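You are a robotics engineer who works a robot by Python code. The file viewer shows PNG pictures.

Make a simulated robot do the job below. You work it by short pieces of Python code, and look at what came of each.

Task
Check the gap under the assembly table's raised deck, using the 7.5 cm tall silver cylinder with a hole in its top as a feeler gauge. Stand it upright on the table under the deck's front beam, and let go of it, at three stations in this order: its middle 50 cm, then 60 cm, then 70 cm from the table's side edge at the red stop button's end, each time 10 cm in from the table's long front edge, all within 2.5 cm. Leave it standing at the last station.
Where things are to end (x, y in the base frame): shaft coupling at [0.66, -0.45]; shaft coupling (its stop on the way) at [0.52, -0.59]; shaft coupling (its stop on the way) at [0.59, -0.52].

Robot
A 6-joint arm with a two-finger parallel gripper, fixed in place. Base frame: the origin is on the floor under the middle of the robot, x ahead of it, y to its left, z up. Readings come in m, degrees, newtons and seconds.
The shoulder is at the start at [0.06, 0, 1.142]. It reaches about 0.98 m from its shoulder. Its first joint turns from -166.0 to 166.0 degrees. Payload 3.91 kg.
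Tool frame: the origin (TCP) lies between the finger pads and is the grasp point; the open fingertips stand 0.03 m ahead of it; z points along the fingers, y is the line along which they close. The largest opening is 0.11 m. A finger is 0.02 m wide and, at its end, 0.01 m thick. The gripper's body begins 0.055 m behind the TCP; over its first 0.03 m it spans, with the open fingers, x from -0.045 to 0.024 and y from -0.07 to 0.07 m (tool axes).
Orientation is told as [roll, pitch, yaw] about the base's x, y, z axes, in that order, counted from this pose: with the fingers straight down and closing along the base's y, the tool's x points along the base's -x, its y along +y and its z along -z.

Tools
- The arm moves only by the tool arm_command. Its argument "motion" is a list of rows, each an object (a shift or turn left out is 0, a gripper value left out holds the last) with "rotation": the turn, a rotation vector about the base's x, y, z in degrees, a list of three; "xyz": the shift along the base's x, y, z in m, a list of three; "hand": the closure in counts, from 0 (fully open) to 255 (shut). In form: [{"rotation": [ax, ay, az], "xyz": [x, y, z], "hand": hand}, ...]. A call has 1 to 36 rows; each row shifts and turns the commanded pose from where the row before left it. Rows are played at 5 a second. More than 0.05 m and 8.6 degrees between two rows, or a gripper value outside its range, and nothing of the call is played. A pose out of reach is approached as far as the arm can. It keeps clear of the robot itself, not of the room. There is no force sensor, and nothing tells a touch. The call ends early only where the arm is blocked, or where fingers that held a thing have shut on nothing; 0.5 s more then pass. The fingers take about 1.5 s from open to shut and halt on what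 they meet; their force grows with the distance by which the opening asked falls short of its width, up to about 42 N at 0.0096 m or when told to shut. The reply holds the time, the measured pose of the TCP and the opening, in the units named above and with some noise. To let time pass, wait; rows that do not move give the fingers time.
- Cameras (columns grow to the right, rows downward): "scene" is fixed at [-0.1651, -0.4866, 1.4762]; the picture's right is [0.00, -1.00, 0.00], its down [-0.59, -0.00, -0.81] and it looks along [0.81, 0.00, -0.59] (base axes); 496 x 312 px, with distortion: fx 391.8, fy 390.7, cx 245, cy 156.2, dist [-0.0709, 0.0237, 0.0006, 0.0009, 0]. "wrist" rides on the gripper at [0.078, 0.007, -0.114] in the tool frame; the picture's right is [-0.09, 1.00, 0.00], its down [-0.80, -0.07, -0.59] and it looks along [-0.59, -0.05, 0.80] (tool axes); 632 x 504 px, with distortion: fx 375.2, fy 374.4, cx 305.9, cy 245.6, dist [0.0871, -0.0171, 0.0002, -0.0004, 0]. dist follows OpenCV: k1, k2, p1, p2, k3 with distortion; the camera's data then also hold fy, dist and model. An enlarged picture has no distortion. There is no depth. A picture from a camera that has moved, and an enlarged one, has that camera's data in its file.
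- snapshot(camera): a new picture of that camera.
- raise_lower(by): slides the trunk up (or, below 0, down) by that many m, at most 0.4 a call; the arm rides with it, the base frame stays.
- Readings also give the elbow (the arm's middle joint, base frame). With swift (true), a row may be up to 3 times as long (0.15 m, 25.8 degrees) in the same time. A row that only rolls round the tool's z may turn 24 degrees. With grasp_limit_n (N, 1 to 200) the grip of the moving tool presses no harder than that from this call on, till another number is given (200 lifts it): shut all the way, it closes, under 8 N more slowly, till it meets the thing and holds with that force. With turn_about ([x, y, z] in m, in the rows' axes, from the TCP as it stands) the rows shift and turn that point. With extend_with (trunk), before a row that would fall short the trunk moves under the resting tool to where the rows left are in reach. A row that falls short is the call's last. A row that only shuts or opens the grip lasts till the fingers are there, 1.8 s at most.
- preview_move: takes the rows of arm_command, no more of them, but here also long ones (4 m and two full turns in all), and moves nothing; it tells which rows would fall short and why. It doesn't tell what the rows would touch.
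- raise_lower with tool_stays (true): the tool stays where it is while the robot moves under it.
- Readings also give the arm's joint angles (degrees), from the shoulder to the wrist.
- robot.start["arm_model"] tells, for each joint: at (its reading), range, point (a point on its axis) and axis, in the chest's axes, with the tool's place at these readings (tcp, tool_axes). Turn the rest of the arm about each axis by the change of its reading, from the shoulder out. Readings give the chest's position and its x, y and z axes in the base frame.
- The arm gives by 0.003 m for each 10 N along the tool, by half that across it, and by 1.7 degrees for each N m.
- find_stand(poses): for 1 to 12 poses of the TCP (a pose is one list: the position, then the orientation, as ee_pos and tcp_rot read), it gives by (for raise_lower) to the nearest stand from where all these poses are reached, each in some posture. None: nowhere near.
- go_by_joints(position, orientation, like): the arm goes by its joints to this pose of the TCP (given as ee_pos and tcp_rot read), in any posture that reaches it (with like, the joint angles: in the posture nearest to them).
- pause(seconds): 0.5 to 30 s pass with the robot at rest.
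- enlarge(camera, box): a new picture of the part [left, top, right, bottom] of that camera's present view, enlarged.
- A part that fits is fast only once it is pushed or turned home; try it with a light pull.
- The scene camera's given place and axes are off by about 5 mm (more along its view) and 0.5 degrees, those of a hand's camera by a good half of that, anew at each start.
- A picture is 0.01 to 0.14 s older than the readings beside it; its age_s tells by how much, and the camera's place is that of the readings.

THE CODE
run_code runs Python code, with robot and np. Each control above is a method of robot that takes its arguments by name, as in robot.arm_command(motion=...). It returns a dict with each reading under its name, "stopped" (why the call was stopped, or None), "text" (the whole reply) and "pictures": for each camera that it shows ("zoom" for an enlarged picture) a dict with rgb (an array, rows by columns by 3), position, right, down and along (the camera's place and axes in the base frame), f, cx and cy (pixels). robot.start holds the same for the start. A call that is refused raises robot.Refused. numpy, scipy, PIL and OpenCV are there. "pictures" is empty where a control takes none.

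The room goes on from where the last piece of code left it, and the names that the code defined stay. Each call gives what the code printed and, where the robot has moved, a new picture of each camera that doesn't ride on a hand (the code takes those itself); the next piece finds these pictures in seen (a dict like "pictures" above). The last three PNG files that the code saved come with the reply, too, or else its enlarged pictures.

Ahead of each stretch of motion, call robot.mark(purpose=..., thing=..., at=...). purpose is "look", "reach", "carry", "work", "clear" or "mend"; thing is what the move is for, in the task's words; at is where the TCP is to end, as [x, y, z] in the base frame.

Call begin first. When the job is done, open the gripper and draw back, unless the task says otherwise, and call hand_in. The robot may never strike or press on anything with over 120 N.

Request:
begin()

```text
The code runs in /workdir/runs/start0.
time: 0.0
ee_pos: [0.4926, -0.1769, 1.0734]
tcp_rot: [0.1, 0.0, 0.0]
width: 0.1101
joint angles: [22.3, 20.1, 0.0, 113.3, 0.0, 46.6, -22.3]
elbow: [0.2199, -0.0637, 1.5069]
trunk travel left (down, up): [-0.567, 0.043]
chest position: [0.0001, -0.0005, 1.1411]
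chest axes: [[1.0, 0.0002, -0.0001], [-0.0002, 1.0, 0.0], [0.0001, 0.0, 1.0]]
at 0 s; pictures: scene
```

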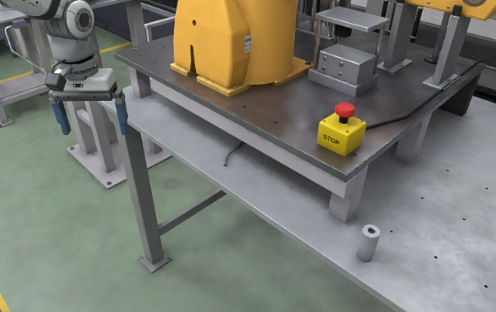

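```python
import cv2, json
from PIL import Image
print({k:v for k,v in robot.start.items() if k!='pictures'})
p=robot.start['pictures']['scene']
print({k:v for k,v in p.items() if k!='rgb'})
r=robot.snapshot(camera='wrist')
print(r['text'])
w=r['pictures']['wrist']
print({k:v for k,v in w.items() if k!='rgb'})
Image.fromarray(w['rgb']).save('w0.png')
Image.fromarray(p['rgb']).resize((1488,936),Image.LANCZOS).save('s0.png')
z=robot.enlarge(camera='scene',box=[300,170,420,290])
print(z['text'])
zz=z['pictures']['zoom']; print({k:v for k,v in zz.items() if k!='rgb'}, zz['rgb'].shape)
Image.fromarray(zz['rgb']).save('z0.png')
```

```text
{'stopped': None, 'text': 'time: 0.0\nee_pos: [0.4926, -0.1769, 1.0734]\ntcp_rot: [0.1, 0.0, 0.0]\nwidth: 0.1101\njoint angles: [22.3, 20.1, 0.0, 113.3, 0.0, 46.6, -22.3]\nelbow: [0.2199, -0.0637, 1.5069]\ntrunk travel left (down, up): [-0.567, 0.043]\nchest position: [0.0001, -0.0005, 1.1411]\nchest axes: [[1.0, 0.0002, -0.0001], [-0.0002, 1.0, 0.0], [0.0001, 0.0, 1.0]]', 'time': 0.0, 'ee_pos': [0.4926, -0.1769, 1.0734], 'tcp_rot': [0.1, 0.0, 0.0], 'width': 0.1101, 'joint angles': [22.3, 20.1, 0.0, 113.3, 0.0, 46.6, -22.3], 'elbow': [0.2199, -0.0637, 1.5069], 'trunk travel left (down, up)': [-0.567, 0.043], 'chest position': [0.0001, -0.0005, 1.1411], 'chest axes': [[1.0, 0.0002, -0.0001], [-0.0002, 1.0, 0.0], [0.0001, 0.0, 1.0]], 'arm_model': {'at': [22.33, 20.08, 0.0, 113.29, -0.01, 46.62, -22.33], 'range': [[-164.0, 164.0], [-84.0, 118.0], [0.0, 0.0], [2.0, 147.0], [-164.0, 164.0], [-115.0, 115.0], [-172.0, 172.0]], 'point': [[0.0599, 0.0, -0.1598], [0.0599, 0.0, 0.0002], [0.098, -0.0157, 0.1129], [0.2197, -0.0657, 0.3629], [0.3233, -0.1082, 0.3091], [0.4925, -0.1777, 0.1363], [0.4925, -0.1777, 0.0663]], 'axis': [[0.0001, 0.0, -1.0], [0.3799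, 0.925, 0.0], [0.0, 0.0, 0.0], [0.3799, 0.925, 0.0], [0.6725, -0.2762, -0.6866], [0.3798, 0.9251, -0.0001], [0.0002, -0.0002, -1.0]], 'slides': [False, False, False, False, False, False, False], 'tcp': [0.4926, -0.1778, -0.0687], 'tool_axes': [[-1.0, -0.0001, -0.0002], [-0.0001, 1.0, -0.0002], [0.0002, -0.0002, -1.0]]}}
{'position': array([-0.1651, -0.4866,  1.4762]), 'right': array([ 0.0017, -1.    ,  0.    ]), 'down': array([-0.5892, -0.001 , -0.808 ]), 'along': array([ 0.808 ,  0.0014, -0.5892]), 'f': 391.8, 'cx': 245.0, 'cy': 156.2, 'fy': 390.7, 'dist': array([-0.0709,  0.0237,  0.0006,  0.0009,  0.    ]), 'model': 'radial', 'age_s': 0.019}
taken
{'position': array([ 0.4138, -0.1714,  1.1874]), 'right': array([8.720e-02, 9.961e-01, 2.000e-04]), 'down': array([ 0.8016, -0.0703,  0.5938]), 'along': array([ 0.5916, -0.0516, -0.8045]), 'f': 375.2, 'cx': 305.9, 'cy': 245.6, 'fy': 374.4, 'dist': array([ 0.0871, -0.0171,  0.0002, -0.0004,  0.    ]), 'model': 'radial', 'age_s': 0.024}
2.54 times; it has an f, cx and cy of its own
{'position': array([-0.1651, -0.4866,  1.4762]), 'right': array([ 0.0017, -1.    ,  0.    ]), 'down': array([-0.5892, -0.001 , -0.808 ]), 'along': array([ 0.808 ,  0.0014, -0.5892]), 'f': 993.3, 'cx': -48.0, 'cy': -35.3, 'age_s': 0.019} (312, 496, 3)
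at 0 s; pictures: w0.png, s0.png, z0.png
```

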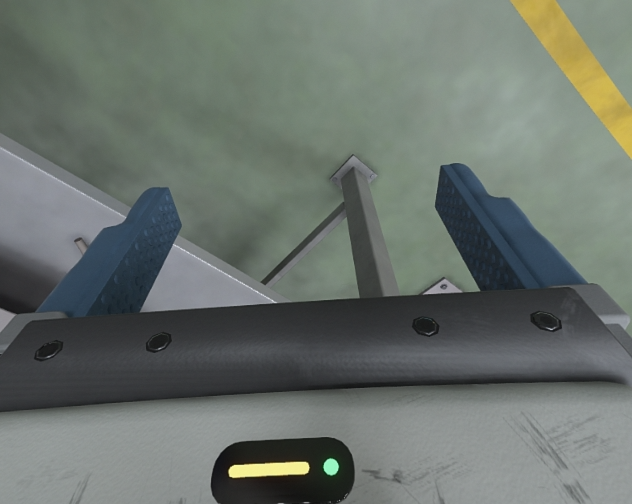

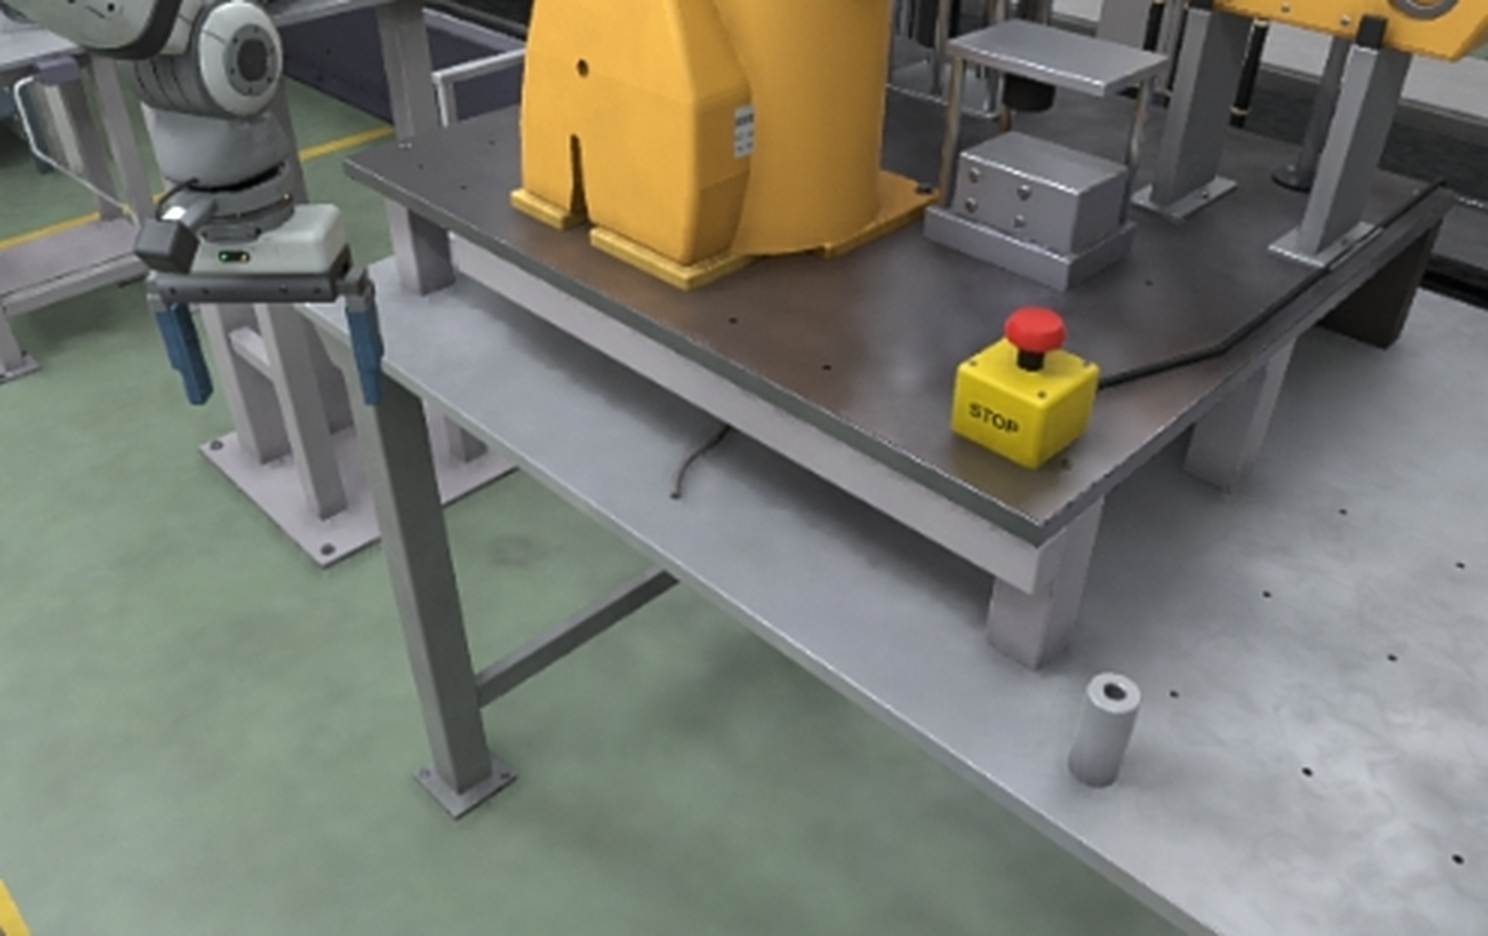

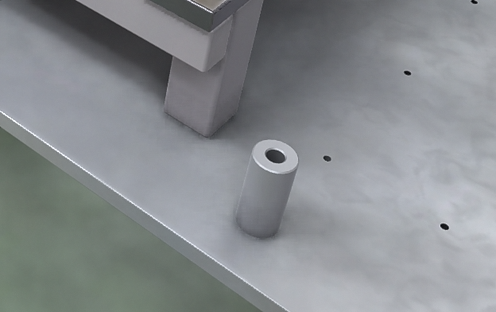

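```python
def zoom(cam,box,name=None,scale=2):
    z=robot.enlarge(camera=cam,box=box)['pictures']['zoom']
    if name:
        im=Image.fromarray(z['rgb']); im.resize((im.width*scale,im.height*scale),Image.BICUBIC).save(name)
    return z
def ray(c,u,v):
    if 'dist' in c and c['dist'] is not None:
        K=np.array([[c['f'],0,c['cx']],[0,c['fy'],c['cy']],[0,0,1]])
        x,y=cv2.undistortPoints(np.array([[[u,v]]],float),K,np.array(c['dist']))[0,0]
    else:
        x=(u-c['cx'])/c['f']; y=(v-c['cy'])/c.get('fy',c['f'])
    d=np.array(c['along'])+x*np.array(c['right'])+y*np.array(c['down'])
    return np.array(c['position']),d/np.linalg.norm(d)
def onz(c,u,v,z):
    o,d=ray(c,u,v); return o+d*(z-o[2])/d[2]
def proj(c,P):
    P=np.atleast_2d(P)-np.array(c['position'])
    Q=np.stack([P@c['right'],P@c['down'],P@c['along']],1)
    K=np.array([[c['f'],0,c['cx']],[0,c.get('fy',c['f']),c['cy']],[0,0,1]])
    d=np.array(c['dist']) if 'dist' in c else np.zeros(5)
    return cv2.projectPoints(Q,np.zeros(3),np.zeros(3),K,d)[0][:,0]
def tri(*rays):
    A=np.zeros((3,3));b=np.zeros(3)
    for o,d in rays:
        M=np.eye(3)-np.outer(d,d);A+=M;b+=M@o
    X=np.linalg.solve(A,b)
    return X,[np.linalg.norm(np.cross(X-o,d)) for o,d in rays]
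S0=p;W0=w
zc=zoom('scene',[327,217,409,269],'zc.png')
zl=zoom('scene',[300,172,382,226],'zl.png')
zk=zoom('scene',[190,125,272,177],'zk.png')
for z in (zc,zl,zk): print(z['f'],z['cx'],z['cy'])
```

```text
2276.3 -475.2 -356.0
2231.0 -302.6 -90.6
2334.5 331.7 186.9
at 0 s; pictures: zc.png, zl.png, zk.png
```

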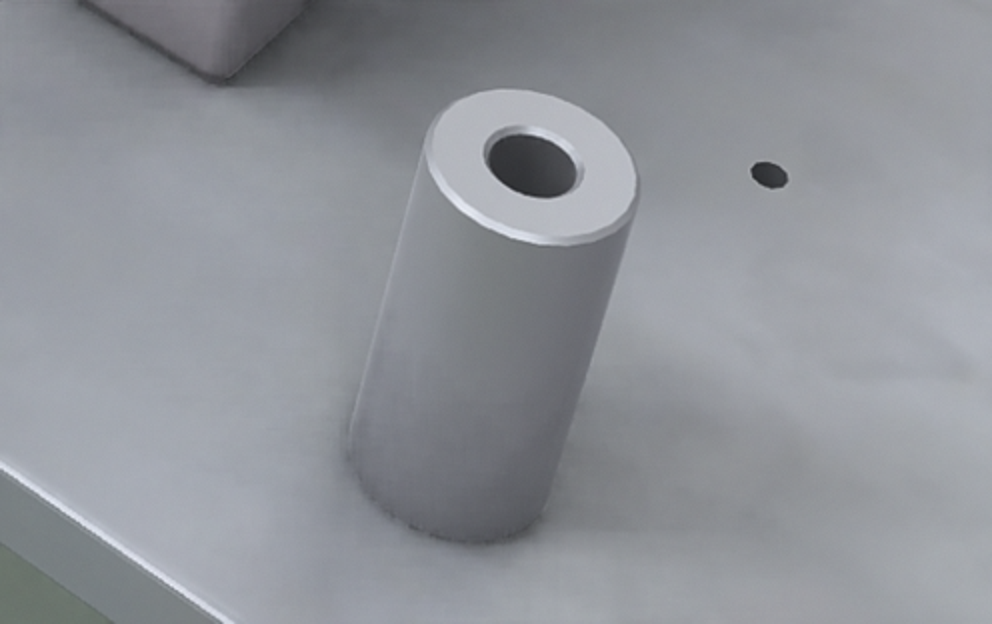

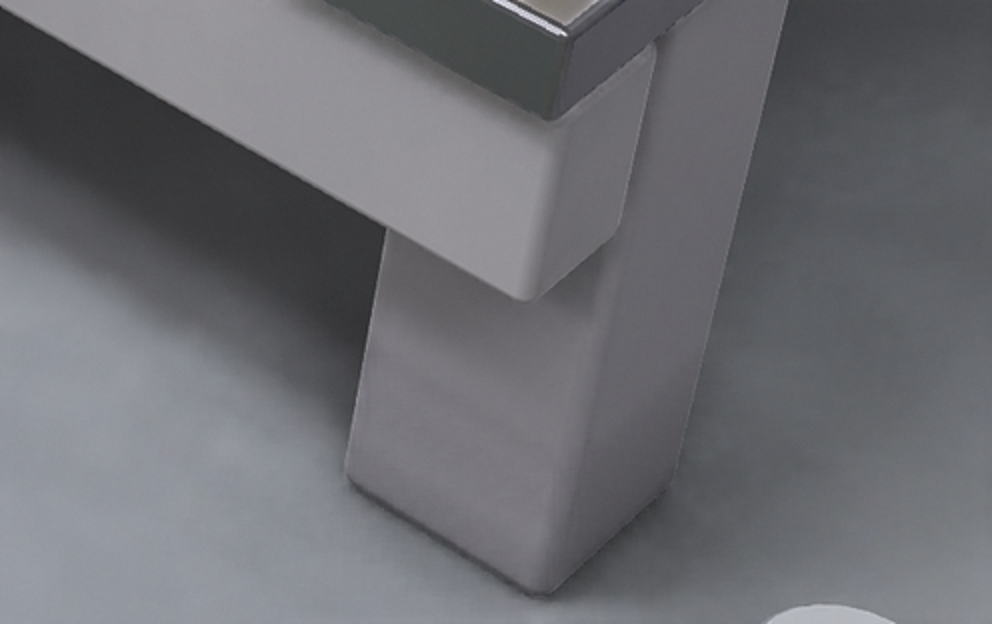

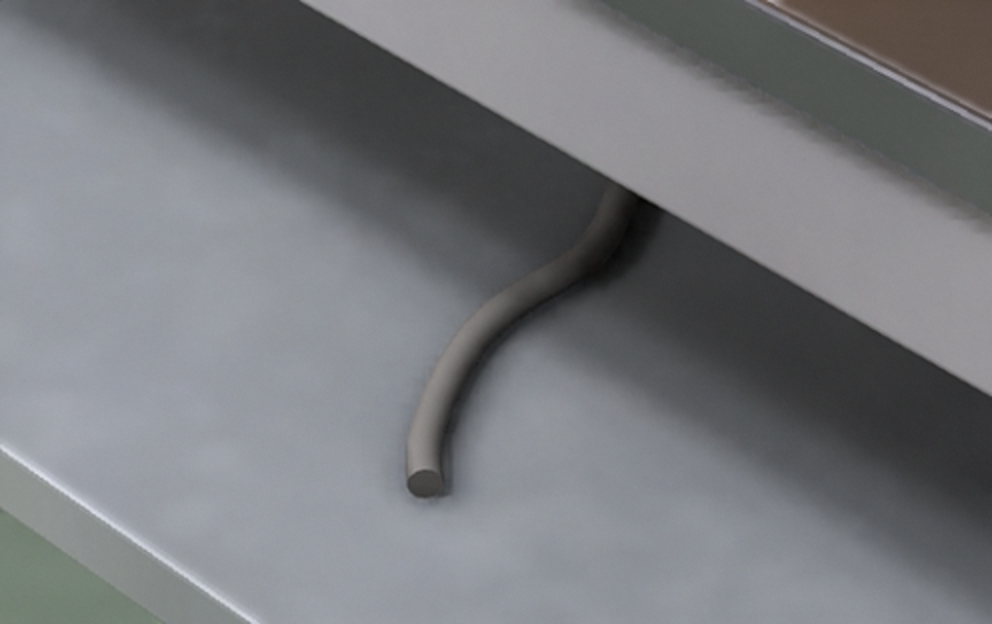

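```python
wk=zoom('wrist',[30,190,135,274],'wk.png',1)
wf=zoom('wrist',[300,140,405,224],'wf.png',1)
sf=zoom('scene',[115,235,197,287],'sf.png')
for z in (wk,wf,sf): print(z['f'],z['cx'],z['cy'],z['rgb'].shape)
```

```text
2287.8 1635.9 333.7 (504, 632, 3)
2261.6 36.8 633.8 (504, 632, 3)
2269.1 770.0 -459.5 (312, 496, 3)
at 0 s; pictures: wk.png, wf.png, sf.png
```

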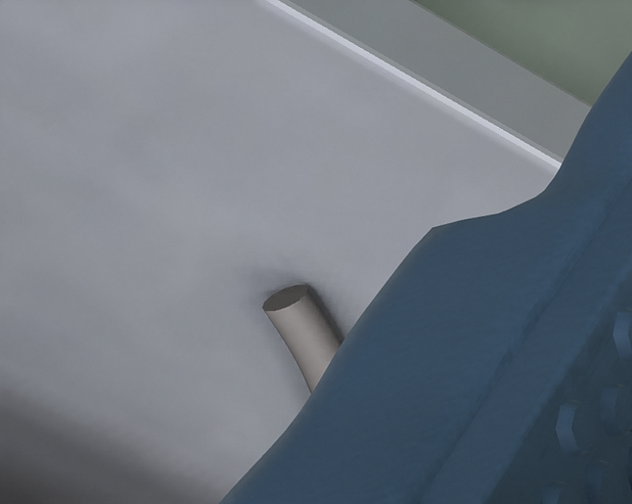

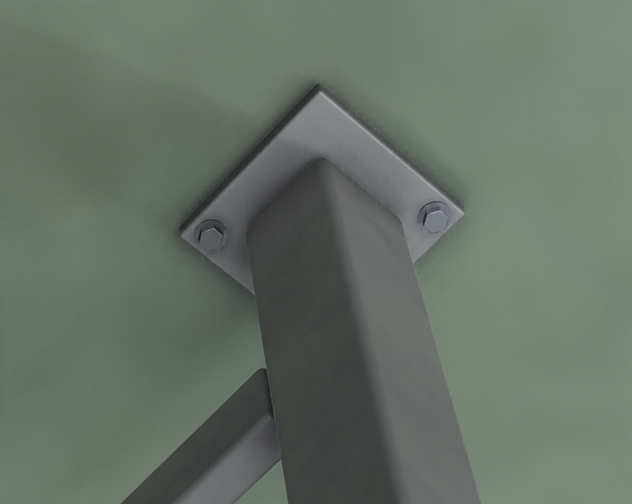

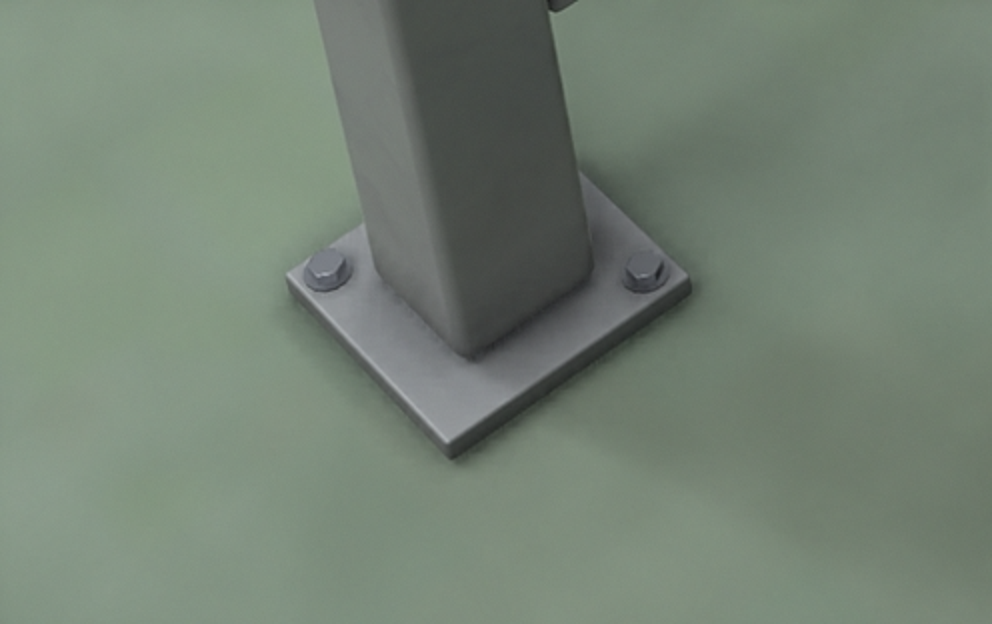

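```python
np.set_printoptions(precision=4,suppress=True)
h=lambda u,v:((u-0.5)/2,(v-0.5)/2)
print('cable',tri(ray(zk,*h(424,483)),ray(wk,285,297.5)))
print('foot corner floor',tri(ray(sf,*h(451,460)),ray(wf,319,84)), onz(sf,*h(451,460),0), onz(wf,319,84,0))
print('bolt L',tri(ray(sf,*h(326,262)),ray(wf,435,218)))
print('bolt R',tri(ray(sf,*h(644,264)),ray(wf,210,238)))
for zt in (0.78,0.80,0.82,0.84,0.85,0.86,0.88):
    top=onz(zc,*h(533,163),zt+0.075); bot=onz(zc,*h(448,465),zt)
    e1=onz(zc,*h(0,465),zt); e2=onz(zk,*h(0,446),zt)
    t=(e2-e1)/np.linalg.norm(e2-e1); n=np.array([t[1],-t[0],0])
    print(zt,top,bot,np.degrees(np.arctan2(t[1],t[0])),[round((np.array([*s,zt])-e1)@n,4) for s in ([.52,-.59],[.59,-.52],[.66,-.45])])
```

```text
cable (array([ 0.6296, -0.4315,  0.8621]), [np.float64(0.004969654708366605), np.float64(0.004969654708366575)])
foot corner floor (array([ 0.907 , -0.0688,  0.0477]), [np.float64(0.006246671349001514), np.float64(0.00624667134900154)]) [ 0.9467 -0.06    0.    ] [ 0.9239 -0.059   0.    ]
bolt L (array([ 0.9762, -0.0108,  0.0769]), [np.float64(0.006627420650128768), np.float64(0.00662742065012873)])
bolt R (array([ 0.9838, -0.1311,  0.0656]), [np.float64(0.006720636439351505), np.float64(0.006720636439351405)])
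0.78 [ 0.4152 -0.7574  0.855 ] [ 0.4074 -0.7535  0.78  ] 44.613610905763615 [np.float64(0.0239), np.float64(0.0232), np.float64(0.0226)]
0.8 [ 0.3965 -0.7487  0.875 ] [ 0.391  -0.7458  0.8   ] 44.61361090576361 [np.float64(0.0391), np.float64(0.0385), np.float64(0.0378)]
0.82 [ 0.3778 -0.74    0.895 ] [ 0.3745 -0.7382  0.82  ] 44.613610905763615 [np.float64(0.0544), np.float64(0.0537), np.float64(0.0531)]
0.84 [ 0.3591 -0.7313  0.915 ] [ 0.3581 -0.7305  0.84  ] 44.61361090576361 [np.float64(0.0696), np.float64(0.069), np.float64(0.0683)]
0.85 [ 0.3498 -0.7269  0.925 ] [ 0.3499 -0.7267  0.85  ] 44.613610905763615 [np.float64(0.0773), np.float64(0.0766), np.float64(0.0759)]
0.86 [ 0.3405 -0.7225  0.935 ] [ 0.3416 -0.7228  0.86  ] 44.613610905763615 [np.float64(0.0849), np.float64(0.0842), np.float64(0.0836)]
0.88 [ 0.3218 -0.7138  0.955 ] [ 0.3252 -0.7152  0.88  ] 44.61361090576363 [np.float64(0.1001), np.float64(0.0995), np.float64(0.0988)]
at 0 s; pictures: none, as the robot has not moved
```

```python
sg=zoom('scene',[25,40,165,140],'sg.png')
sg2=zoom('scene',[50,90,132,142],'sg2.png')
sg3=zoom('scene',[38,52,120,104],'sg3.png')
for z in (sg,sg2,sg3): print(z['f'],z['cx'],z['cy'],z['rgb'].shape)
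T=np.array([0.4926,-0.1775,1.073])
for sy in (1,-1):
  for dx in (-.01,.01):
    for dy in (.055,.065):
      print(sy,dx,dy,proj(sg2,T+[dx,sy*dy,-0.03])*2+.5)
print('cam',proj(sg3,W0['position'])*2+.5)
```

```text
1178.6 709.1 360.5 (312, 496, 3)
2279.3 1157.9 394.7 (312, 496, 3)
2248.2 1218.9 614.9 (312, 496, 3)
1 -0.01 0.055 [[192.3337 602.8772]]
1 -0.01 0.065 [[133.8612 602.8221]]
1 0.01 0.055 [[235.6888 539.1286]]
1 0.01 0.065 [[178.4038 539.0757]]
-1 -0.01 0.055 [[835.6691 603.484 ]]
-1 -0.01 0.065 [[894.1667 603.5392]]
-1 0.01 0.055 [[865.9571 539.7107]]
-1 0.01 0.065 [[923.2664 539.7637]]
cam [[225.043  469.2043]]
at 0 s; pictures: sg.png, sg2.png, sg3.png
```

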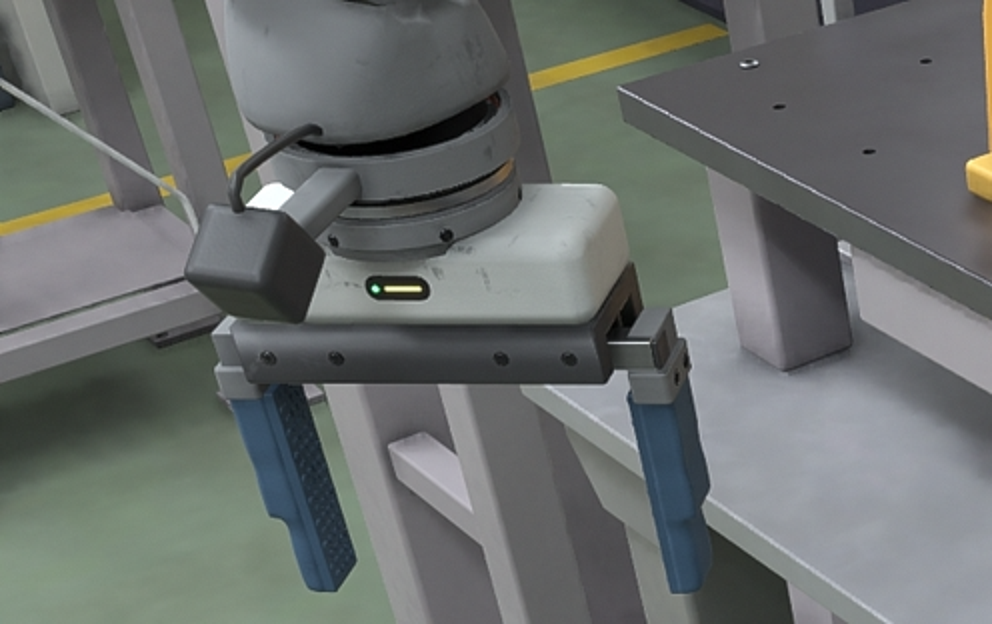

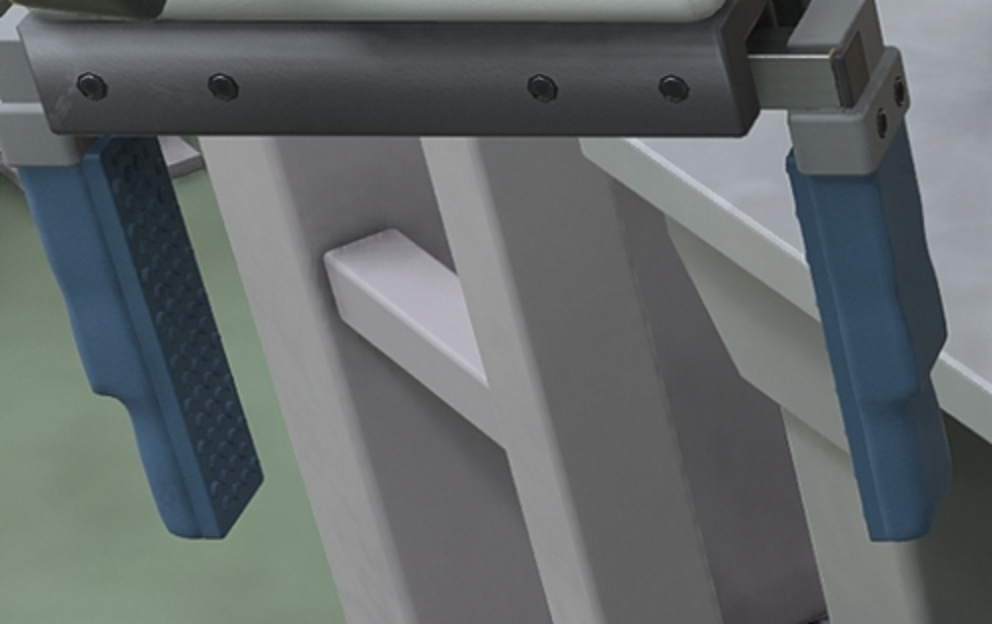

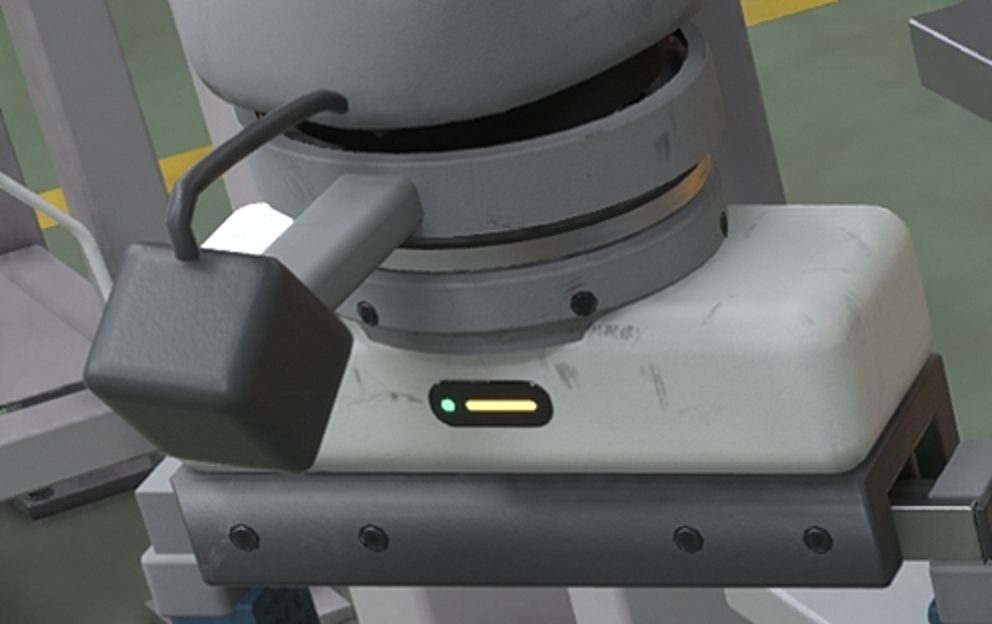

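```python
wl=zoom('wrist',[110,165,215,249],'wl.png',1)
wr=zoom('wrist',[405,145,510,229],'wr.png',1)
we=zoom('wrist',[0,120,105,204],'we.png',1)
def Rtool(rot):
    from scipy.spatial.transform import Rotation as Ro
    return Ro.from_euler('xyz',rot,degrees=True).as_matrix()@np.diag([-1,1,-1.])
print(r.keys())
print(proj(wl,T+[-.01,-.055,-.03]),proj(wl,T+[.01,-.055,-.03]))
print(proj(wr,T+[-.01,.055,-.03]),proj(wr,T+[.01,.055,-.03]))
for z in (wl,wr,we,wk,wf): print(z['position'],z['along'])
```

```text
dict_keys(['stopped', 'text', 'taken', 'pictures'])
[[389.3023 111.2482]] [[465.8826 348.4959]]
[[220.0797 102.3219]] [[186.6412 356.9863]]
[ 0.4138 -0.1714  1.1874] [ 0.5916 -0.0516 -0.8045]
[ 0.4138 -0.1714  1.1874] [ 0.5916 -0.0516 -0.8045]
[ 0.4138 -0.1714  1.1874] [ 0.5916 -0.0516 -0.8045]
[ 0.4138 -0.1714  1.1874] [ 0.5916 -0.0516 -0.8045]
[ 0.4138 -0.1714  1.1874] [ 0.5916 -0.0516 -0.8045]
at 0 s; pictures: wl.png, wr.png, we.png
```

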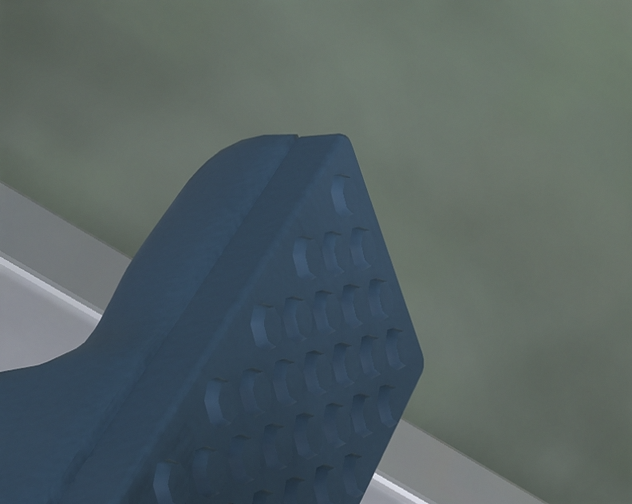

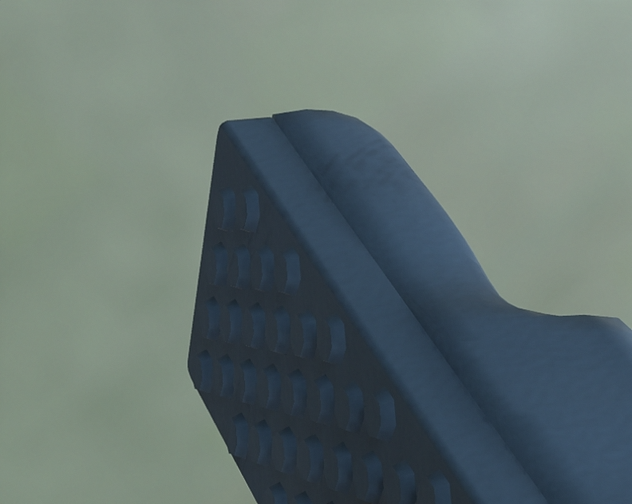

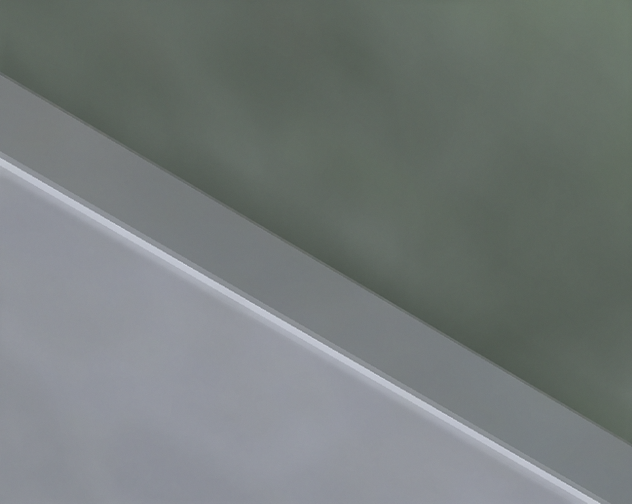

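```python
sa=zoom('scene',[100,48,182,100],'sa.png')
sb=zoom('scene',[310,140,392,192],'sb.png')
sc=zoom('scene',[345,260,427,312],'sc.png')
```

```text
at 0 s; pictures: sa.png, sb.png, sc.png
```

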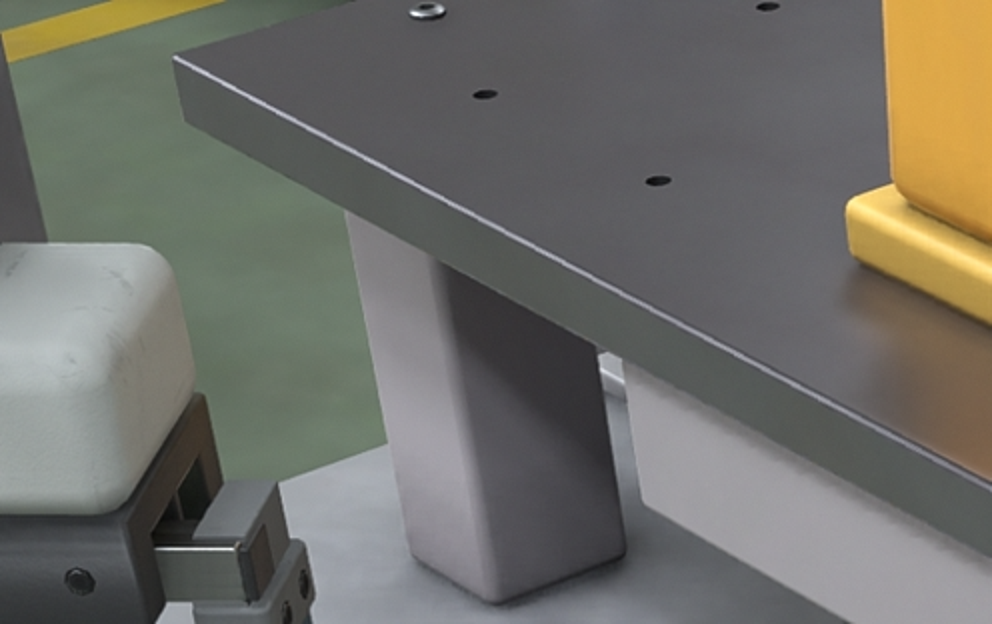

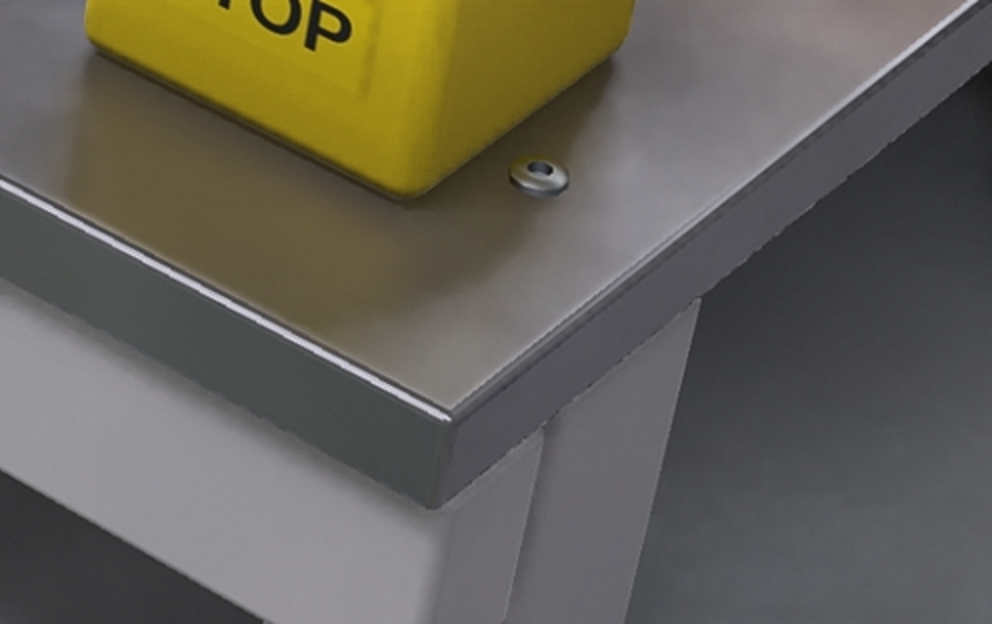

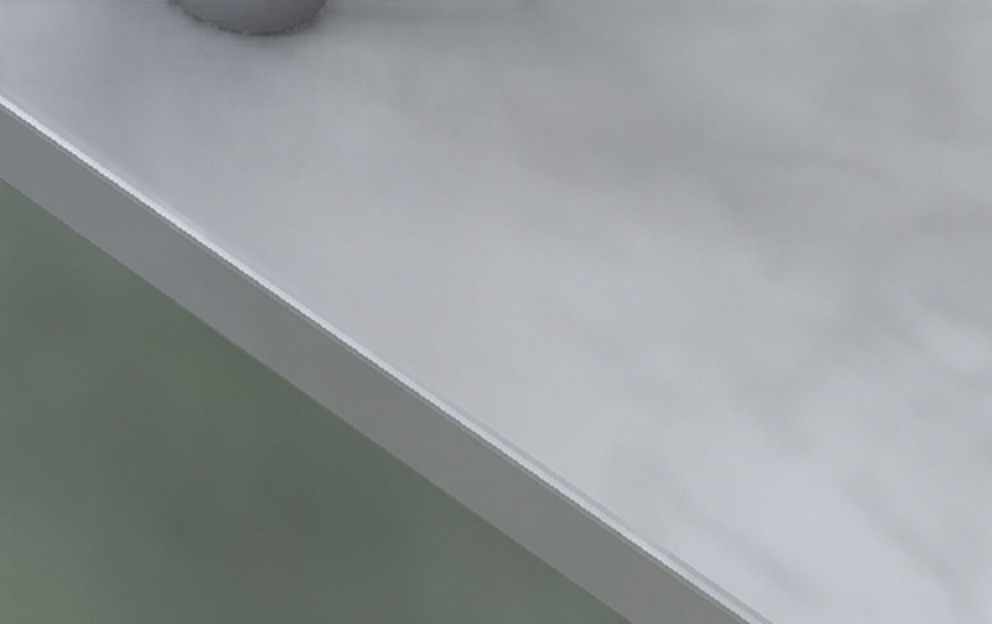

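```python
from scipy.optimize import least_squares
from scipy.spatial.transform import Rotation as Ro
def fix(c,dp,dr):
    # corrections in the camera's own axes
    M=np.stack([c['right'],c['down'],c['along']],1)
    U,_,Vt=np.linalg.svd(M);M=U@Vt
    M2=M@Ro.from_rotvec(np.radians(dr)).as_matrix()
    o={k:v for k,v in c.items() if k!='rgb'}
    o.update(position=np.array(c['position'])+M@np.array(dp),right=M2[:,0],down=M2[:,1],along=M2[:,2]);return o
P0=dict(sp=[0,0,0],sr=[0,0,0],wp=[0,0,0],wr=[0,0,0],psi=[45.],d0=[0.69],zt=[0.87],th=[0.015],
 cable=[.63,-.43,.87],foot=[.93,-.06],boltL=[1,0,.015],boltR=[1,-.13,.015],cyl=[.345,-.72],rad=[.018],H=[.075])
Z=np.array([0,0,1.])
def axes(q):
    a=np.radians(q['psi'][0]);return np.array([np.cos(a),np.sin(a),0]),np.array([np.sin(a),-np.cos(a),0])
def C(q,c):
    return fix(c,q['sp'],q['sr']) if np.linalg.norm(np.array(c['position'])-S0['position'])<1e-3 else fix(c,q['wp'],q['wr'])
def rp(q,c,uv,X,s=1.): return list((proj(C(q,c),X)[0]-np.array(uv))/s)
def rl(q,c,uvs,X,d,s=1.):
    cc=C(q,c);N=np.cross(X-cc['position'],d);N/=np.linalg.norm(N)
    return [ray(cc,*uv)[1]@N*c['f']/s for uv in uvs]
def rc(q,c,uvs,ctr,rad,s=1.):
    cc=C(q,c);out=[]
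    for uv in uvs:
        X=onz(cc,*uv,ctr[2]);out.append((np.linalg.norm(X-ctr)-rad)/np.linalg.norm(X-cc['position'])*c['f']/s)
    return out
def rs(q,c,uvs,ctr,rad,s=1.):
    cc=C(q,c);out=[]
    for uv in uvs:
        o,d=ray(cc,*uv);N=np.cross(d,Z);N/=np.linalg.norm(N)
        out.append((abs((ctr-o)@N)-rad)/np.linalg.norm(ctr-o)*c['f']/s)
    return out
H2=lambda *a:[h(*x) for x in a]
def base_res(q):
    t,n=axes(q);zt=q['zt'][0];R=[]
    R+=list(q['sp']/[.005,.005,.009])+list(q['sr']/.5)+list(q['wp']/.003)+list(q['wr']/.3)
    E=n*(q['d0'][0]+.0005)+Z*(zt-.0005)
    for c,u in ((zc,H2((0,467),(230,622))),(zk,H2((0,447),(255,622))),(sc,H2((0,101),(752,620))),(we,[(0,161),(598,502)]),(wk,[(270,0),(560,167)]),(wl,[(0,262),(374,476)])): R+=rl(q,c,u,E,t,1.5)
    E=n*q['d0'][0]+Z*(zt-q['th'][0])
    for c,u in ((zc,H2((0,541),(108,622))),(zk,H2((0,510),(163,622))),(sc,H2((0,178),(630,622))),(we,[(0,73),(631,444)]),(wk,[(412,0),(590,104)]),(wl,[(0,182),(541,503)])): R+=rl(q,c,u,E,t,1.5)
    R+=rp(q,zk,h(424,483),q['cable'])+rp(q,wk,(285,297.5),q['cable'],2)+[(q['cable'][2]-zt-.004)/.001]
    F=np.r_[q['foot'],0];R+=rp(q,sf,h(451,460),F)+rp(q,wf,(319,84),F,2)
    R+=rp(q,sf,h(326,262),q['boltL'])+rp(q,wf,(435,218),q['boltL'],2)+rp(q,sf,h(644,264),q['boltR'])+rp(q,wf,(210,238),q['boltR'],2)
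    R+=rp(q,sg2,h(221,539),T+[-.01,.055,-.03],3)+rp(q,sg2,h(263,479),T+[.01,.055,-.03],3)+rp(q,sg2,h(869,541),T+[-.01,-.055,-.03],3)
    R+=rp(q,wl,(347,131),T+[-.01,-.0555,-.03],15)+rp(q,wl,(425,368),T+[.01,-.0555,-.03],15)+rp(q,wr,(220,120),T+[-.01,.0555,-.03],15)+rp(q,wr,(186,375),T+[.01,.0555,-.03],15)
    ct=np.r_[q['cyl'],zt+q['H'][0]];cb=np.r_[q['cyl'],zt];rad=q['rad'][0]
    R+=rp(q,zc,h(533.5,162),ct)+rs(q,zc,H2((421,160),(350,430),(636,210),(552,490)),ct,rad)+rc(q,zc,H2((470,542),(410,526),(370,495),(525,530)),cb,rad-.0005,2.5)+[(q['H'][0]-.075)/.0005]
    for s in ([.52,-.59],[.59,-.52],[.66,-.45]): R.append((np.r_[s,0]@n-q['d0'][0]-.1)/.006)
    return R
def solve(P0,fn):
    keys=list(P0);sz=[len(P0[k]) for k in keys];ix=np.cumsum([0]+sz)
    un=lambda x:{k:x[ix[i]:ix[i+1]] for i,k in enumerate(keys)}
    s=least_squares(lambda x:np.array(fn(un(x))),np.concatenate([np.array(P0[k],float) for k in keys]),x_scale='jac')
    sd=un(np.sqrt(np.diag(np.linalg.pinv(s.jac.T@s.jac))));q=un(s.x)
    for k in keys: print(k,q[k],'+-',sd[k])
    print('cost',2*s.cost,len(s.fun),'max',np.abs(s.fun).max(),np.argmax(np.abs(s.fun)));return q,s
q,s=solve(P0,base_res)
print(s.fun.round(1))
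t,n=axes(q);zt=q['zt'][0];d0=q['d0'][0]
def tf(X): return np.array([X@t,X@n-d0,X[2]-zt])
def onplane(c,uv,N,d):
    o,dd=ray(c,*uv);return o+dd*(d-o@N)/(dd@N)
for nm,c,uv in (('legFL',zl,(345,480)),('legFR',zl,(541,603)),('legBR',zl,(679,480)),('farFL',sa,(411,556)),('farFR',sa,(493,607)),('farBR',sa,(627,556))): print(nm,tf(onz(C(q,c),*h(*uv),zt)))
print('cyl',tf(np.r_[q['cyl'],zt]),'cable',tf(q['cable']),[tf(np.r_[s_,zt]) for s_ in ([.52,-.59],[.59,-.52],[.66,-.45])])
for uv in ((430,410),(490,320),(590,255),(620,195)): print('cab',tf(onz(C(q,zk),*h(*uv),zt+.004)))
ts=tf(onz(C(q,zl),*h(541,603),zt))[0]
for dt in (0,-.005,-.01):
  print(dt,[ (nm,tf(onplane(C(q,zl),h(*uv),t,ts+dt))) for nm,uv in (('beamF',(527,303)),('beamB',(620,227)),('deckB',(552,123)),('deckT',(568,35)))])
```

```text
sp [-0.003   0.0029 -0.0004] +- [0.003  0.0028 0.0041]
sr [-0.5575 -0.1328  0.023 ] +- [0.1927 0.1894 0.1934]
wp [ 0.0014 -0.0016  0.0028] +- [0.0008 0.0008 0.0012]
wr [0.1255 0.039  0.0568] +- [0.2092 0.1914 0.1936]
psi [44.9627] +- [0.2403]
d0 [0.6916] +- [0.0016]
zt [0.8505] +- [0.0019]
th [0.0183] +- [0.0003]
cable [ 0.6268 -0.4281  0.854 ] +- [0.0016 0.0016 0.0017]
foot [ 0.9204 -0.0565] +- [0.0044 0.0036]
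boltL [0.9939 0.0039 0.0267] +- [0.0061 0.004  0.0063]
boltR [ 0.997  -0.1213  0.0221] +- [0.006  0.0039 0.0061]
cyl [ 0.3357 -0.719 ] +- [0.0026 0.0028]
rad [0.0167] +- [0.0002]
H [0.0749] +- [0.0004]
cost 21.785654916850525 81 max 2.0108953883612983 19
[-0.6  0.6 -0.  -1.1 -0.3  0.   0.5 -0.5  0.9  0.4  0.1  0.2 -0.6  0.5
 -0.3  0.2 -0.3  0.2  0.  -2.   0.6  0.4  1.1  0.2  0.6 -0.7 -0.8 -0.
  0.3  0.2  0.2 -0.7 -0.3 -0.9  0.5  1.3 -0.2 -0.2 -0.1 -0.1 -0.5  0.1
  0.2  0.2  0.2 -0.3  0.1 -0.4  0.3  0.1 -0.   0.1 -0.1  0.3  0.6  0.4
  0.  -0.7  0.3 -0.1  0.2  0.1  0.4 -0.1  0.1 -0.1  0.3  0.2 -0.1 -0.3
  0.3 -0.2  0.2 -0.2 -0.2 -0.   0.4 -0.1 -1.1 -1.1 -1.1]
legFL [-0.1486  0.101   0.    ]
legFR [-0.1939  0.1004  0.    ]
legBR [-0.1945  0.1471  0.    ]
farFL [0.6573 0.1007 0.    ]
farFR [0.6134 0.1005 0.    ]
farBR [0.6126 0.1455 0.    ]
cyl [-0.2705  0.0543  0.    ] cable [0.141  0.0542 0.0035] [array([-0.049 ,  0.0933,  0.    ]), array([0.05  , 0.0932, 0.    ]), array([0.149 , 0.0931, 0.    ])]
cab [0.1587 0.0723 0.004 ]
cab [0.174  0.1047 0.004 ]
cab [0.1764 0.1384 0.004 ]
cab [0.189  0.1603 0.004 ]
0 [('beamF', array([-0.1939,  0.0702,  0.0968])), ('beamB', array([-0.1939,  0.0993,  0.0959])), ('deckB', array([-0.1939,  0.0661,  0.14  ])), ('deckT', array([-0.1939,  0.0655,  0.1593]))]
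-0.005 [('beamF', array([-0.1989,  0.0601,  0.1067])), ('beamB', array([-0.1989,  0.0887,  0.1058])), ('deckB', array([-0.1989,  0.0561,  0.1491])), ('deckT', array([-0.1989,  0.0555,  0.168 ]))]
-0.01 [('beamF', array([-0.2039,  0.05  ,  0.1166])), ('beamB', array([-0.2039,  0.078 ,  0.1157])), ('deckB', array([-0.2039,  0.046 ,  0.1582])), ('deckT', array([-0.2039,  0.0455,  0.1767]))]
at 0 s; pictures: none, as the robot has not moved
```

```python
AM=robot.start['arm_model'];chest=np.array(robot.start['chest position'])
def fk(j,chest=chest):
    R=np.eye(3);pp=np.zeros(3);pts=[]
    for i in range(7):
        a=np.array(AM['axis'][i]);c=np.array(AM['point'][i]);pts.append(R@c+pp+chest)
        if np.linalg.norm(a)<.5: continue
        Ri=Ro.from_rotvec(a/np.linalg.norm(a)*np.radians(j[i]-AM['at'][i])).as_matrix()
        pp=pp+R@(c-Ri@c);R=R@Ri
    return R@np.array(AM['tcp'])+pp+chest,R@np.array(AM['tool_axes']).T,pts
def ik(P,R,j0):
    def f(x):
        j=np.insert(x,2,0);a,b,_=fk(j);return np.r_[(a-P)*3,Ro.from_matrix(b@R.T).as_rotvec()]
    s=least_squares(f,np.delete(np.array(j0,float),2));return np.insert(s.x,2,0),s.cost
def W(tt,nn,hh): return t*tt+n*(nn+d0)+Z*(zt+hh)
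ROT=[0,-76,-45];RT=Rtool(ROT)
hand_pts={'tipA':[(x,y,.03) for x in(-.01,.01) for y in(-.065,.065)],'body':[(x,y,z) for x in(-.045,.024) for y in(-.07,.07) for z in(-.055,-.085)],
 'cam':[(x,y,z) for x,z in((.09,-.104),(.066,-.12),(.106,-.128),(.084,-.145)) for y in(-.008,.022)]}
pre=W(-.2705,-.065,.075);print(pre)
jp,c=ik(pre,RT,[80,50,0,110,30,-60,-20]);print(jp,c)
j0=np.array(robot.start['joint angles'])
for a in np.linspace(0,1,11):
    P,R,pts=fk(j0+(jp-j0)*a);A=np.array([tf(P+R@np.array(x)) for v in hand_pts.values() for x in v])
    print(round(a,1),tf(P),'max n',A[:,1].max().round(3),'min h',A[:,2].min().round(3))
poses=[]
for tt,nn in((-.2705,.0543),(-.05,.098),(.05,.098),(.14,.098)):
    P=W(tt,nn,.04)-RT[:,2]*.010;j,c=ik(P,RT,jp);print(P,j,round(c,8));poses.append([*P.tolist(),*ROT])
    for k,v in hand_pts.items():
        A=np.array([tf(P+RT@np.array(x)) for x in v]);print('  ',k,A.min(0),A.max(0))
print(robot.find_stand(poses=poses+[[*pre.tolist(),*ROT]])['text'])
zoom('scene',[110,100,330,240],'under.png')
```

```text
[ 0.2514 -0.6345  0.9255]
[ 84.1161  58.038    0.     106.2426 -42.8831 -64.0959  10.9473] 4.5065346974555274e-27
0.0 [ 0.2229 -0.2175  0.2217] max n -0.136 min h 0.192
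0.1 [ 0.1781 -0.1599  0.1961] max n -0.09 min h 0.159
0.2 [ 0.1278 -0.1104  0.1738] max n -0.053 min h 0.132
0.3 [ 0.0739 -0.0699  0.1543] max n -0.022 min h 0.109
0.4 [ 0.0184 -0.0393  0.1372] max n 0.006 min h 0.091
0.5 [-0.0369 -0.0188  0.1221] max n 0.024 min h 0.077
0.6 [-0.0907 -0.0086  0.1089] max n 0.031 min h 0.066
0.7 [-0.1417 -0.0084  0.0975] max n 0.029 min h 0.059
0.8 [-0.189 -0.018  0.088] max n 0.017 min h 0.055
0.9 [-0.2321 -0.037   0.0804] max n -0.004 min h 0.028
1.0 [-0.2705 -0.065   0.075 ] max n -0.033 min h 0.003
[ 0.3289 -0.7121  0.8929] [ 77.3358  68.0177   0.      85.2671 -39.7704 -54.2187  17.2349] 0.0
   tipA [-0.3355  0.0712  0.0255] [-0.2055  0.0762  0.0449]
   body [-0.3406 -0.0437  0.0324] [-0.2005  0.0022  0.1066]
   cam [-0.2786 -0.1164 -0.0295] [-0.2486 -0.0781  0.0074]
[ 0.5158 -0.5872  0.8929] [ 54.7526  65.2122   0.      93.9108 -11.5062 -55.4678   4.1946] 0.0
   tipA [-0.115   0.1149  0.0255] [0.015  0.1199 0.0449]
   body [-0.1201 -0.      0.0324] [0.02   0.0459 0.1066]
   cam [-0.0581 -0.0727 -0.0295] [-0.0281 -0.0344  0.0074]
[ 0.5865 -0.5165  0.8929] [ 44.2032  64.7214   0.      95.5375   0.9322 -56.2574  -0.3317] 0.0
   tipA [-0.015   0.1149  0.0255] [0.115  0.1199 0.0449]
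   body [-0.0201 -0.      0.0324] [0.12   0.0459 0.1066]
   cam [ 0.0419 -0.0727 -0.0295] [ 0.0719 -0.0344  0.0074]
[ 0.6502 -0.4529  0.8929] [ 34.7364  65.2778   0.      93.7016  12.1322 -55.3642  -4.4639] 0.0
   tipA [0.075  0.1149 0.0255] [0.205  0.1199 0.0449]
   body [ 0.0699 -0.      0.0324] [0.21   0.0459 0.1066]
   cam [ 0.1319 -0.0727 -0.0295] [ 0.1619 -0.0344  0.0074]
by: 0.0
at 0 s; pictures: scene, under.png
```

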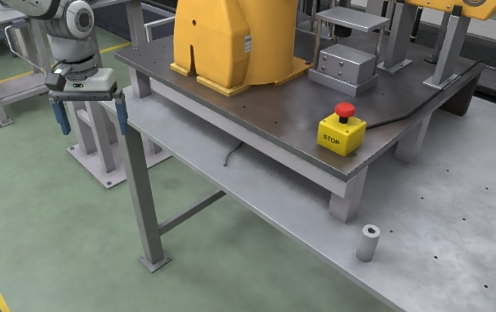

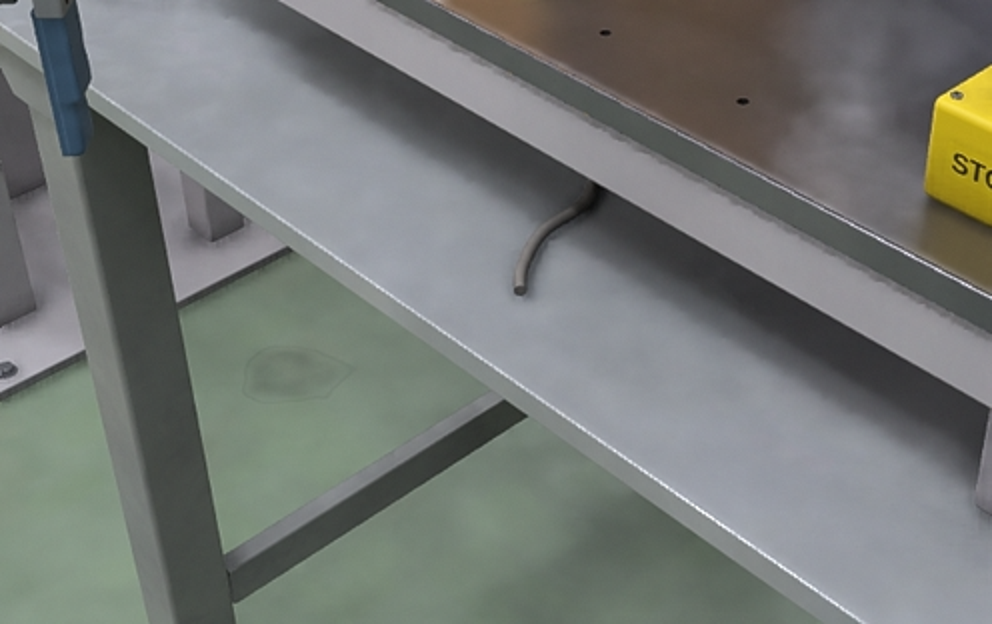

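```python
cyl=np.r_[q['cyl'],zt]
for yaw,back in((-45,.15),(-52,.14),(-55,.14),(-55,.16),(-60,.14)):
    R_=Rtool([0,-76,yaw]);pre=cyl+Z*.04-R_[:,2]*back
    jp,c=ik(pre,R_,[80,50,0,110,-20,-60,10]);m=[]
    for a in np.linspace(0,1,21):
        P,R,pts=fk(j0+(jp-j0)*a);A=np.array([tf(P+R@np.array(x)) for v in hand_pts.values() for x in v]);m.append(A[:,1].max())
    print(yaw,back,pre,tf(pre),jp,round(max(m),3))
```

```text
-45 0.15 [ 0.2328 -0.616   0.9268] [-0.2706 -0.0913  0.0763] [ 86.1204  56.8703   0.     110.0846 -44.1424 -66.3781   9.3176] 0.017
-52 0.14 [ 0.2521 -0.6119  0.9244] [-0.2541 -0.0806  0.0739] [ 81.2867  56.5008   0.     112.8443 -31.0947 -66.7806   5.641 ] 0.01
-55 0.14 [ 0.2578 -0.6077  0.9244] [-0.247  -0.0795  0.0739] [ 79.321   56.1844   0.     114.2581 -25.6607 -67.3313   4.2426] 0.006
-55 0.16 [ 0.2466 -0.5918  0.9292] [-0.2437 -0.0986  0.0787] [ 80.3751  54.8495   0.     117.6699 -26.3964 -69.266    3.4129] -0.006
-60 0.14 [ 0.2678 -0.6013  0.9244] [-0.2354 -0.077   0.0739] [ 75.8047  55.8116   0.     116.0269 -16.5393 -68.1584   2.3796] 0.001
at 0 s; pictures: none, as the robot has not moved
```

```python
ROTP=[0,-76,-55];RP=Rtool(ROTP);pre=cyl+Z*.04-RP[:,2]*.14
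jp,c=ik(pre,RP,[80,50,0,110,-20,-60,10])
robot.mark(purpose='reach',thing='silver cylinder (shaft coupling)',at=(cyl+Z*.04-RP[:,2]*.01).round(4).tolist())
r1=robot.go_by_joints(position=pre.tolist(),orientation=ROTP,like=jp.tolist());print(r1['text'])
W1=robot.snapshot(camera='wrist')['pictures']['wrist'];print({k:v for k,v in W1.items() if k!='rgb'})
Image.fromarray(W1['rgb']).resize((1264,1008),Image.BICUBIC).save('w1.png')
```

```text
time: 3.2
ee_pos: [0.2575, -0.6071, 0.9241]
tcp_rot: [-0.3, -76.0, -54.8]
width: 0.1101
joint angles: [79.3, 56.3, 0.0, 114.2, -25.5, -67.4, 4.1]
elbow: [0.1263, -0.3459, 1.3322]
trunk travel left (down, up): [-0.567, 0.043]
chest position: [-0.0001, -0.0005, 1.1411]
chest axes: [[1.0, 0.0002, 0.0001], [-0.0002, 1.0, 0.0], [-0.0001, 0.0, 1.0]]
{'position': array([ 0.1881, -0.4982,  0.8752]), 'right': array([0.8297, 0.5518, 0.0836]), 'down': array([-0.2761,  0.2755,  0.9208]), 'along': array([ 0.4851, -0.7871,  0.3809]), 'f': 375.2, 'cx': 305.9, 'cy': 245.6, 'fy': 374.4, 'dist': array([ 0.0871, -0.0171,  0.0002, -0.0004,  0.    ]), 'model': 'radial', 'age_s': 0.02}
at 3 s; pictures: scene, w1.png
```

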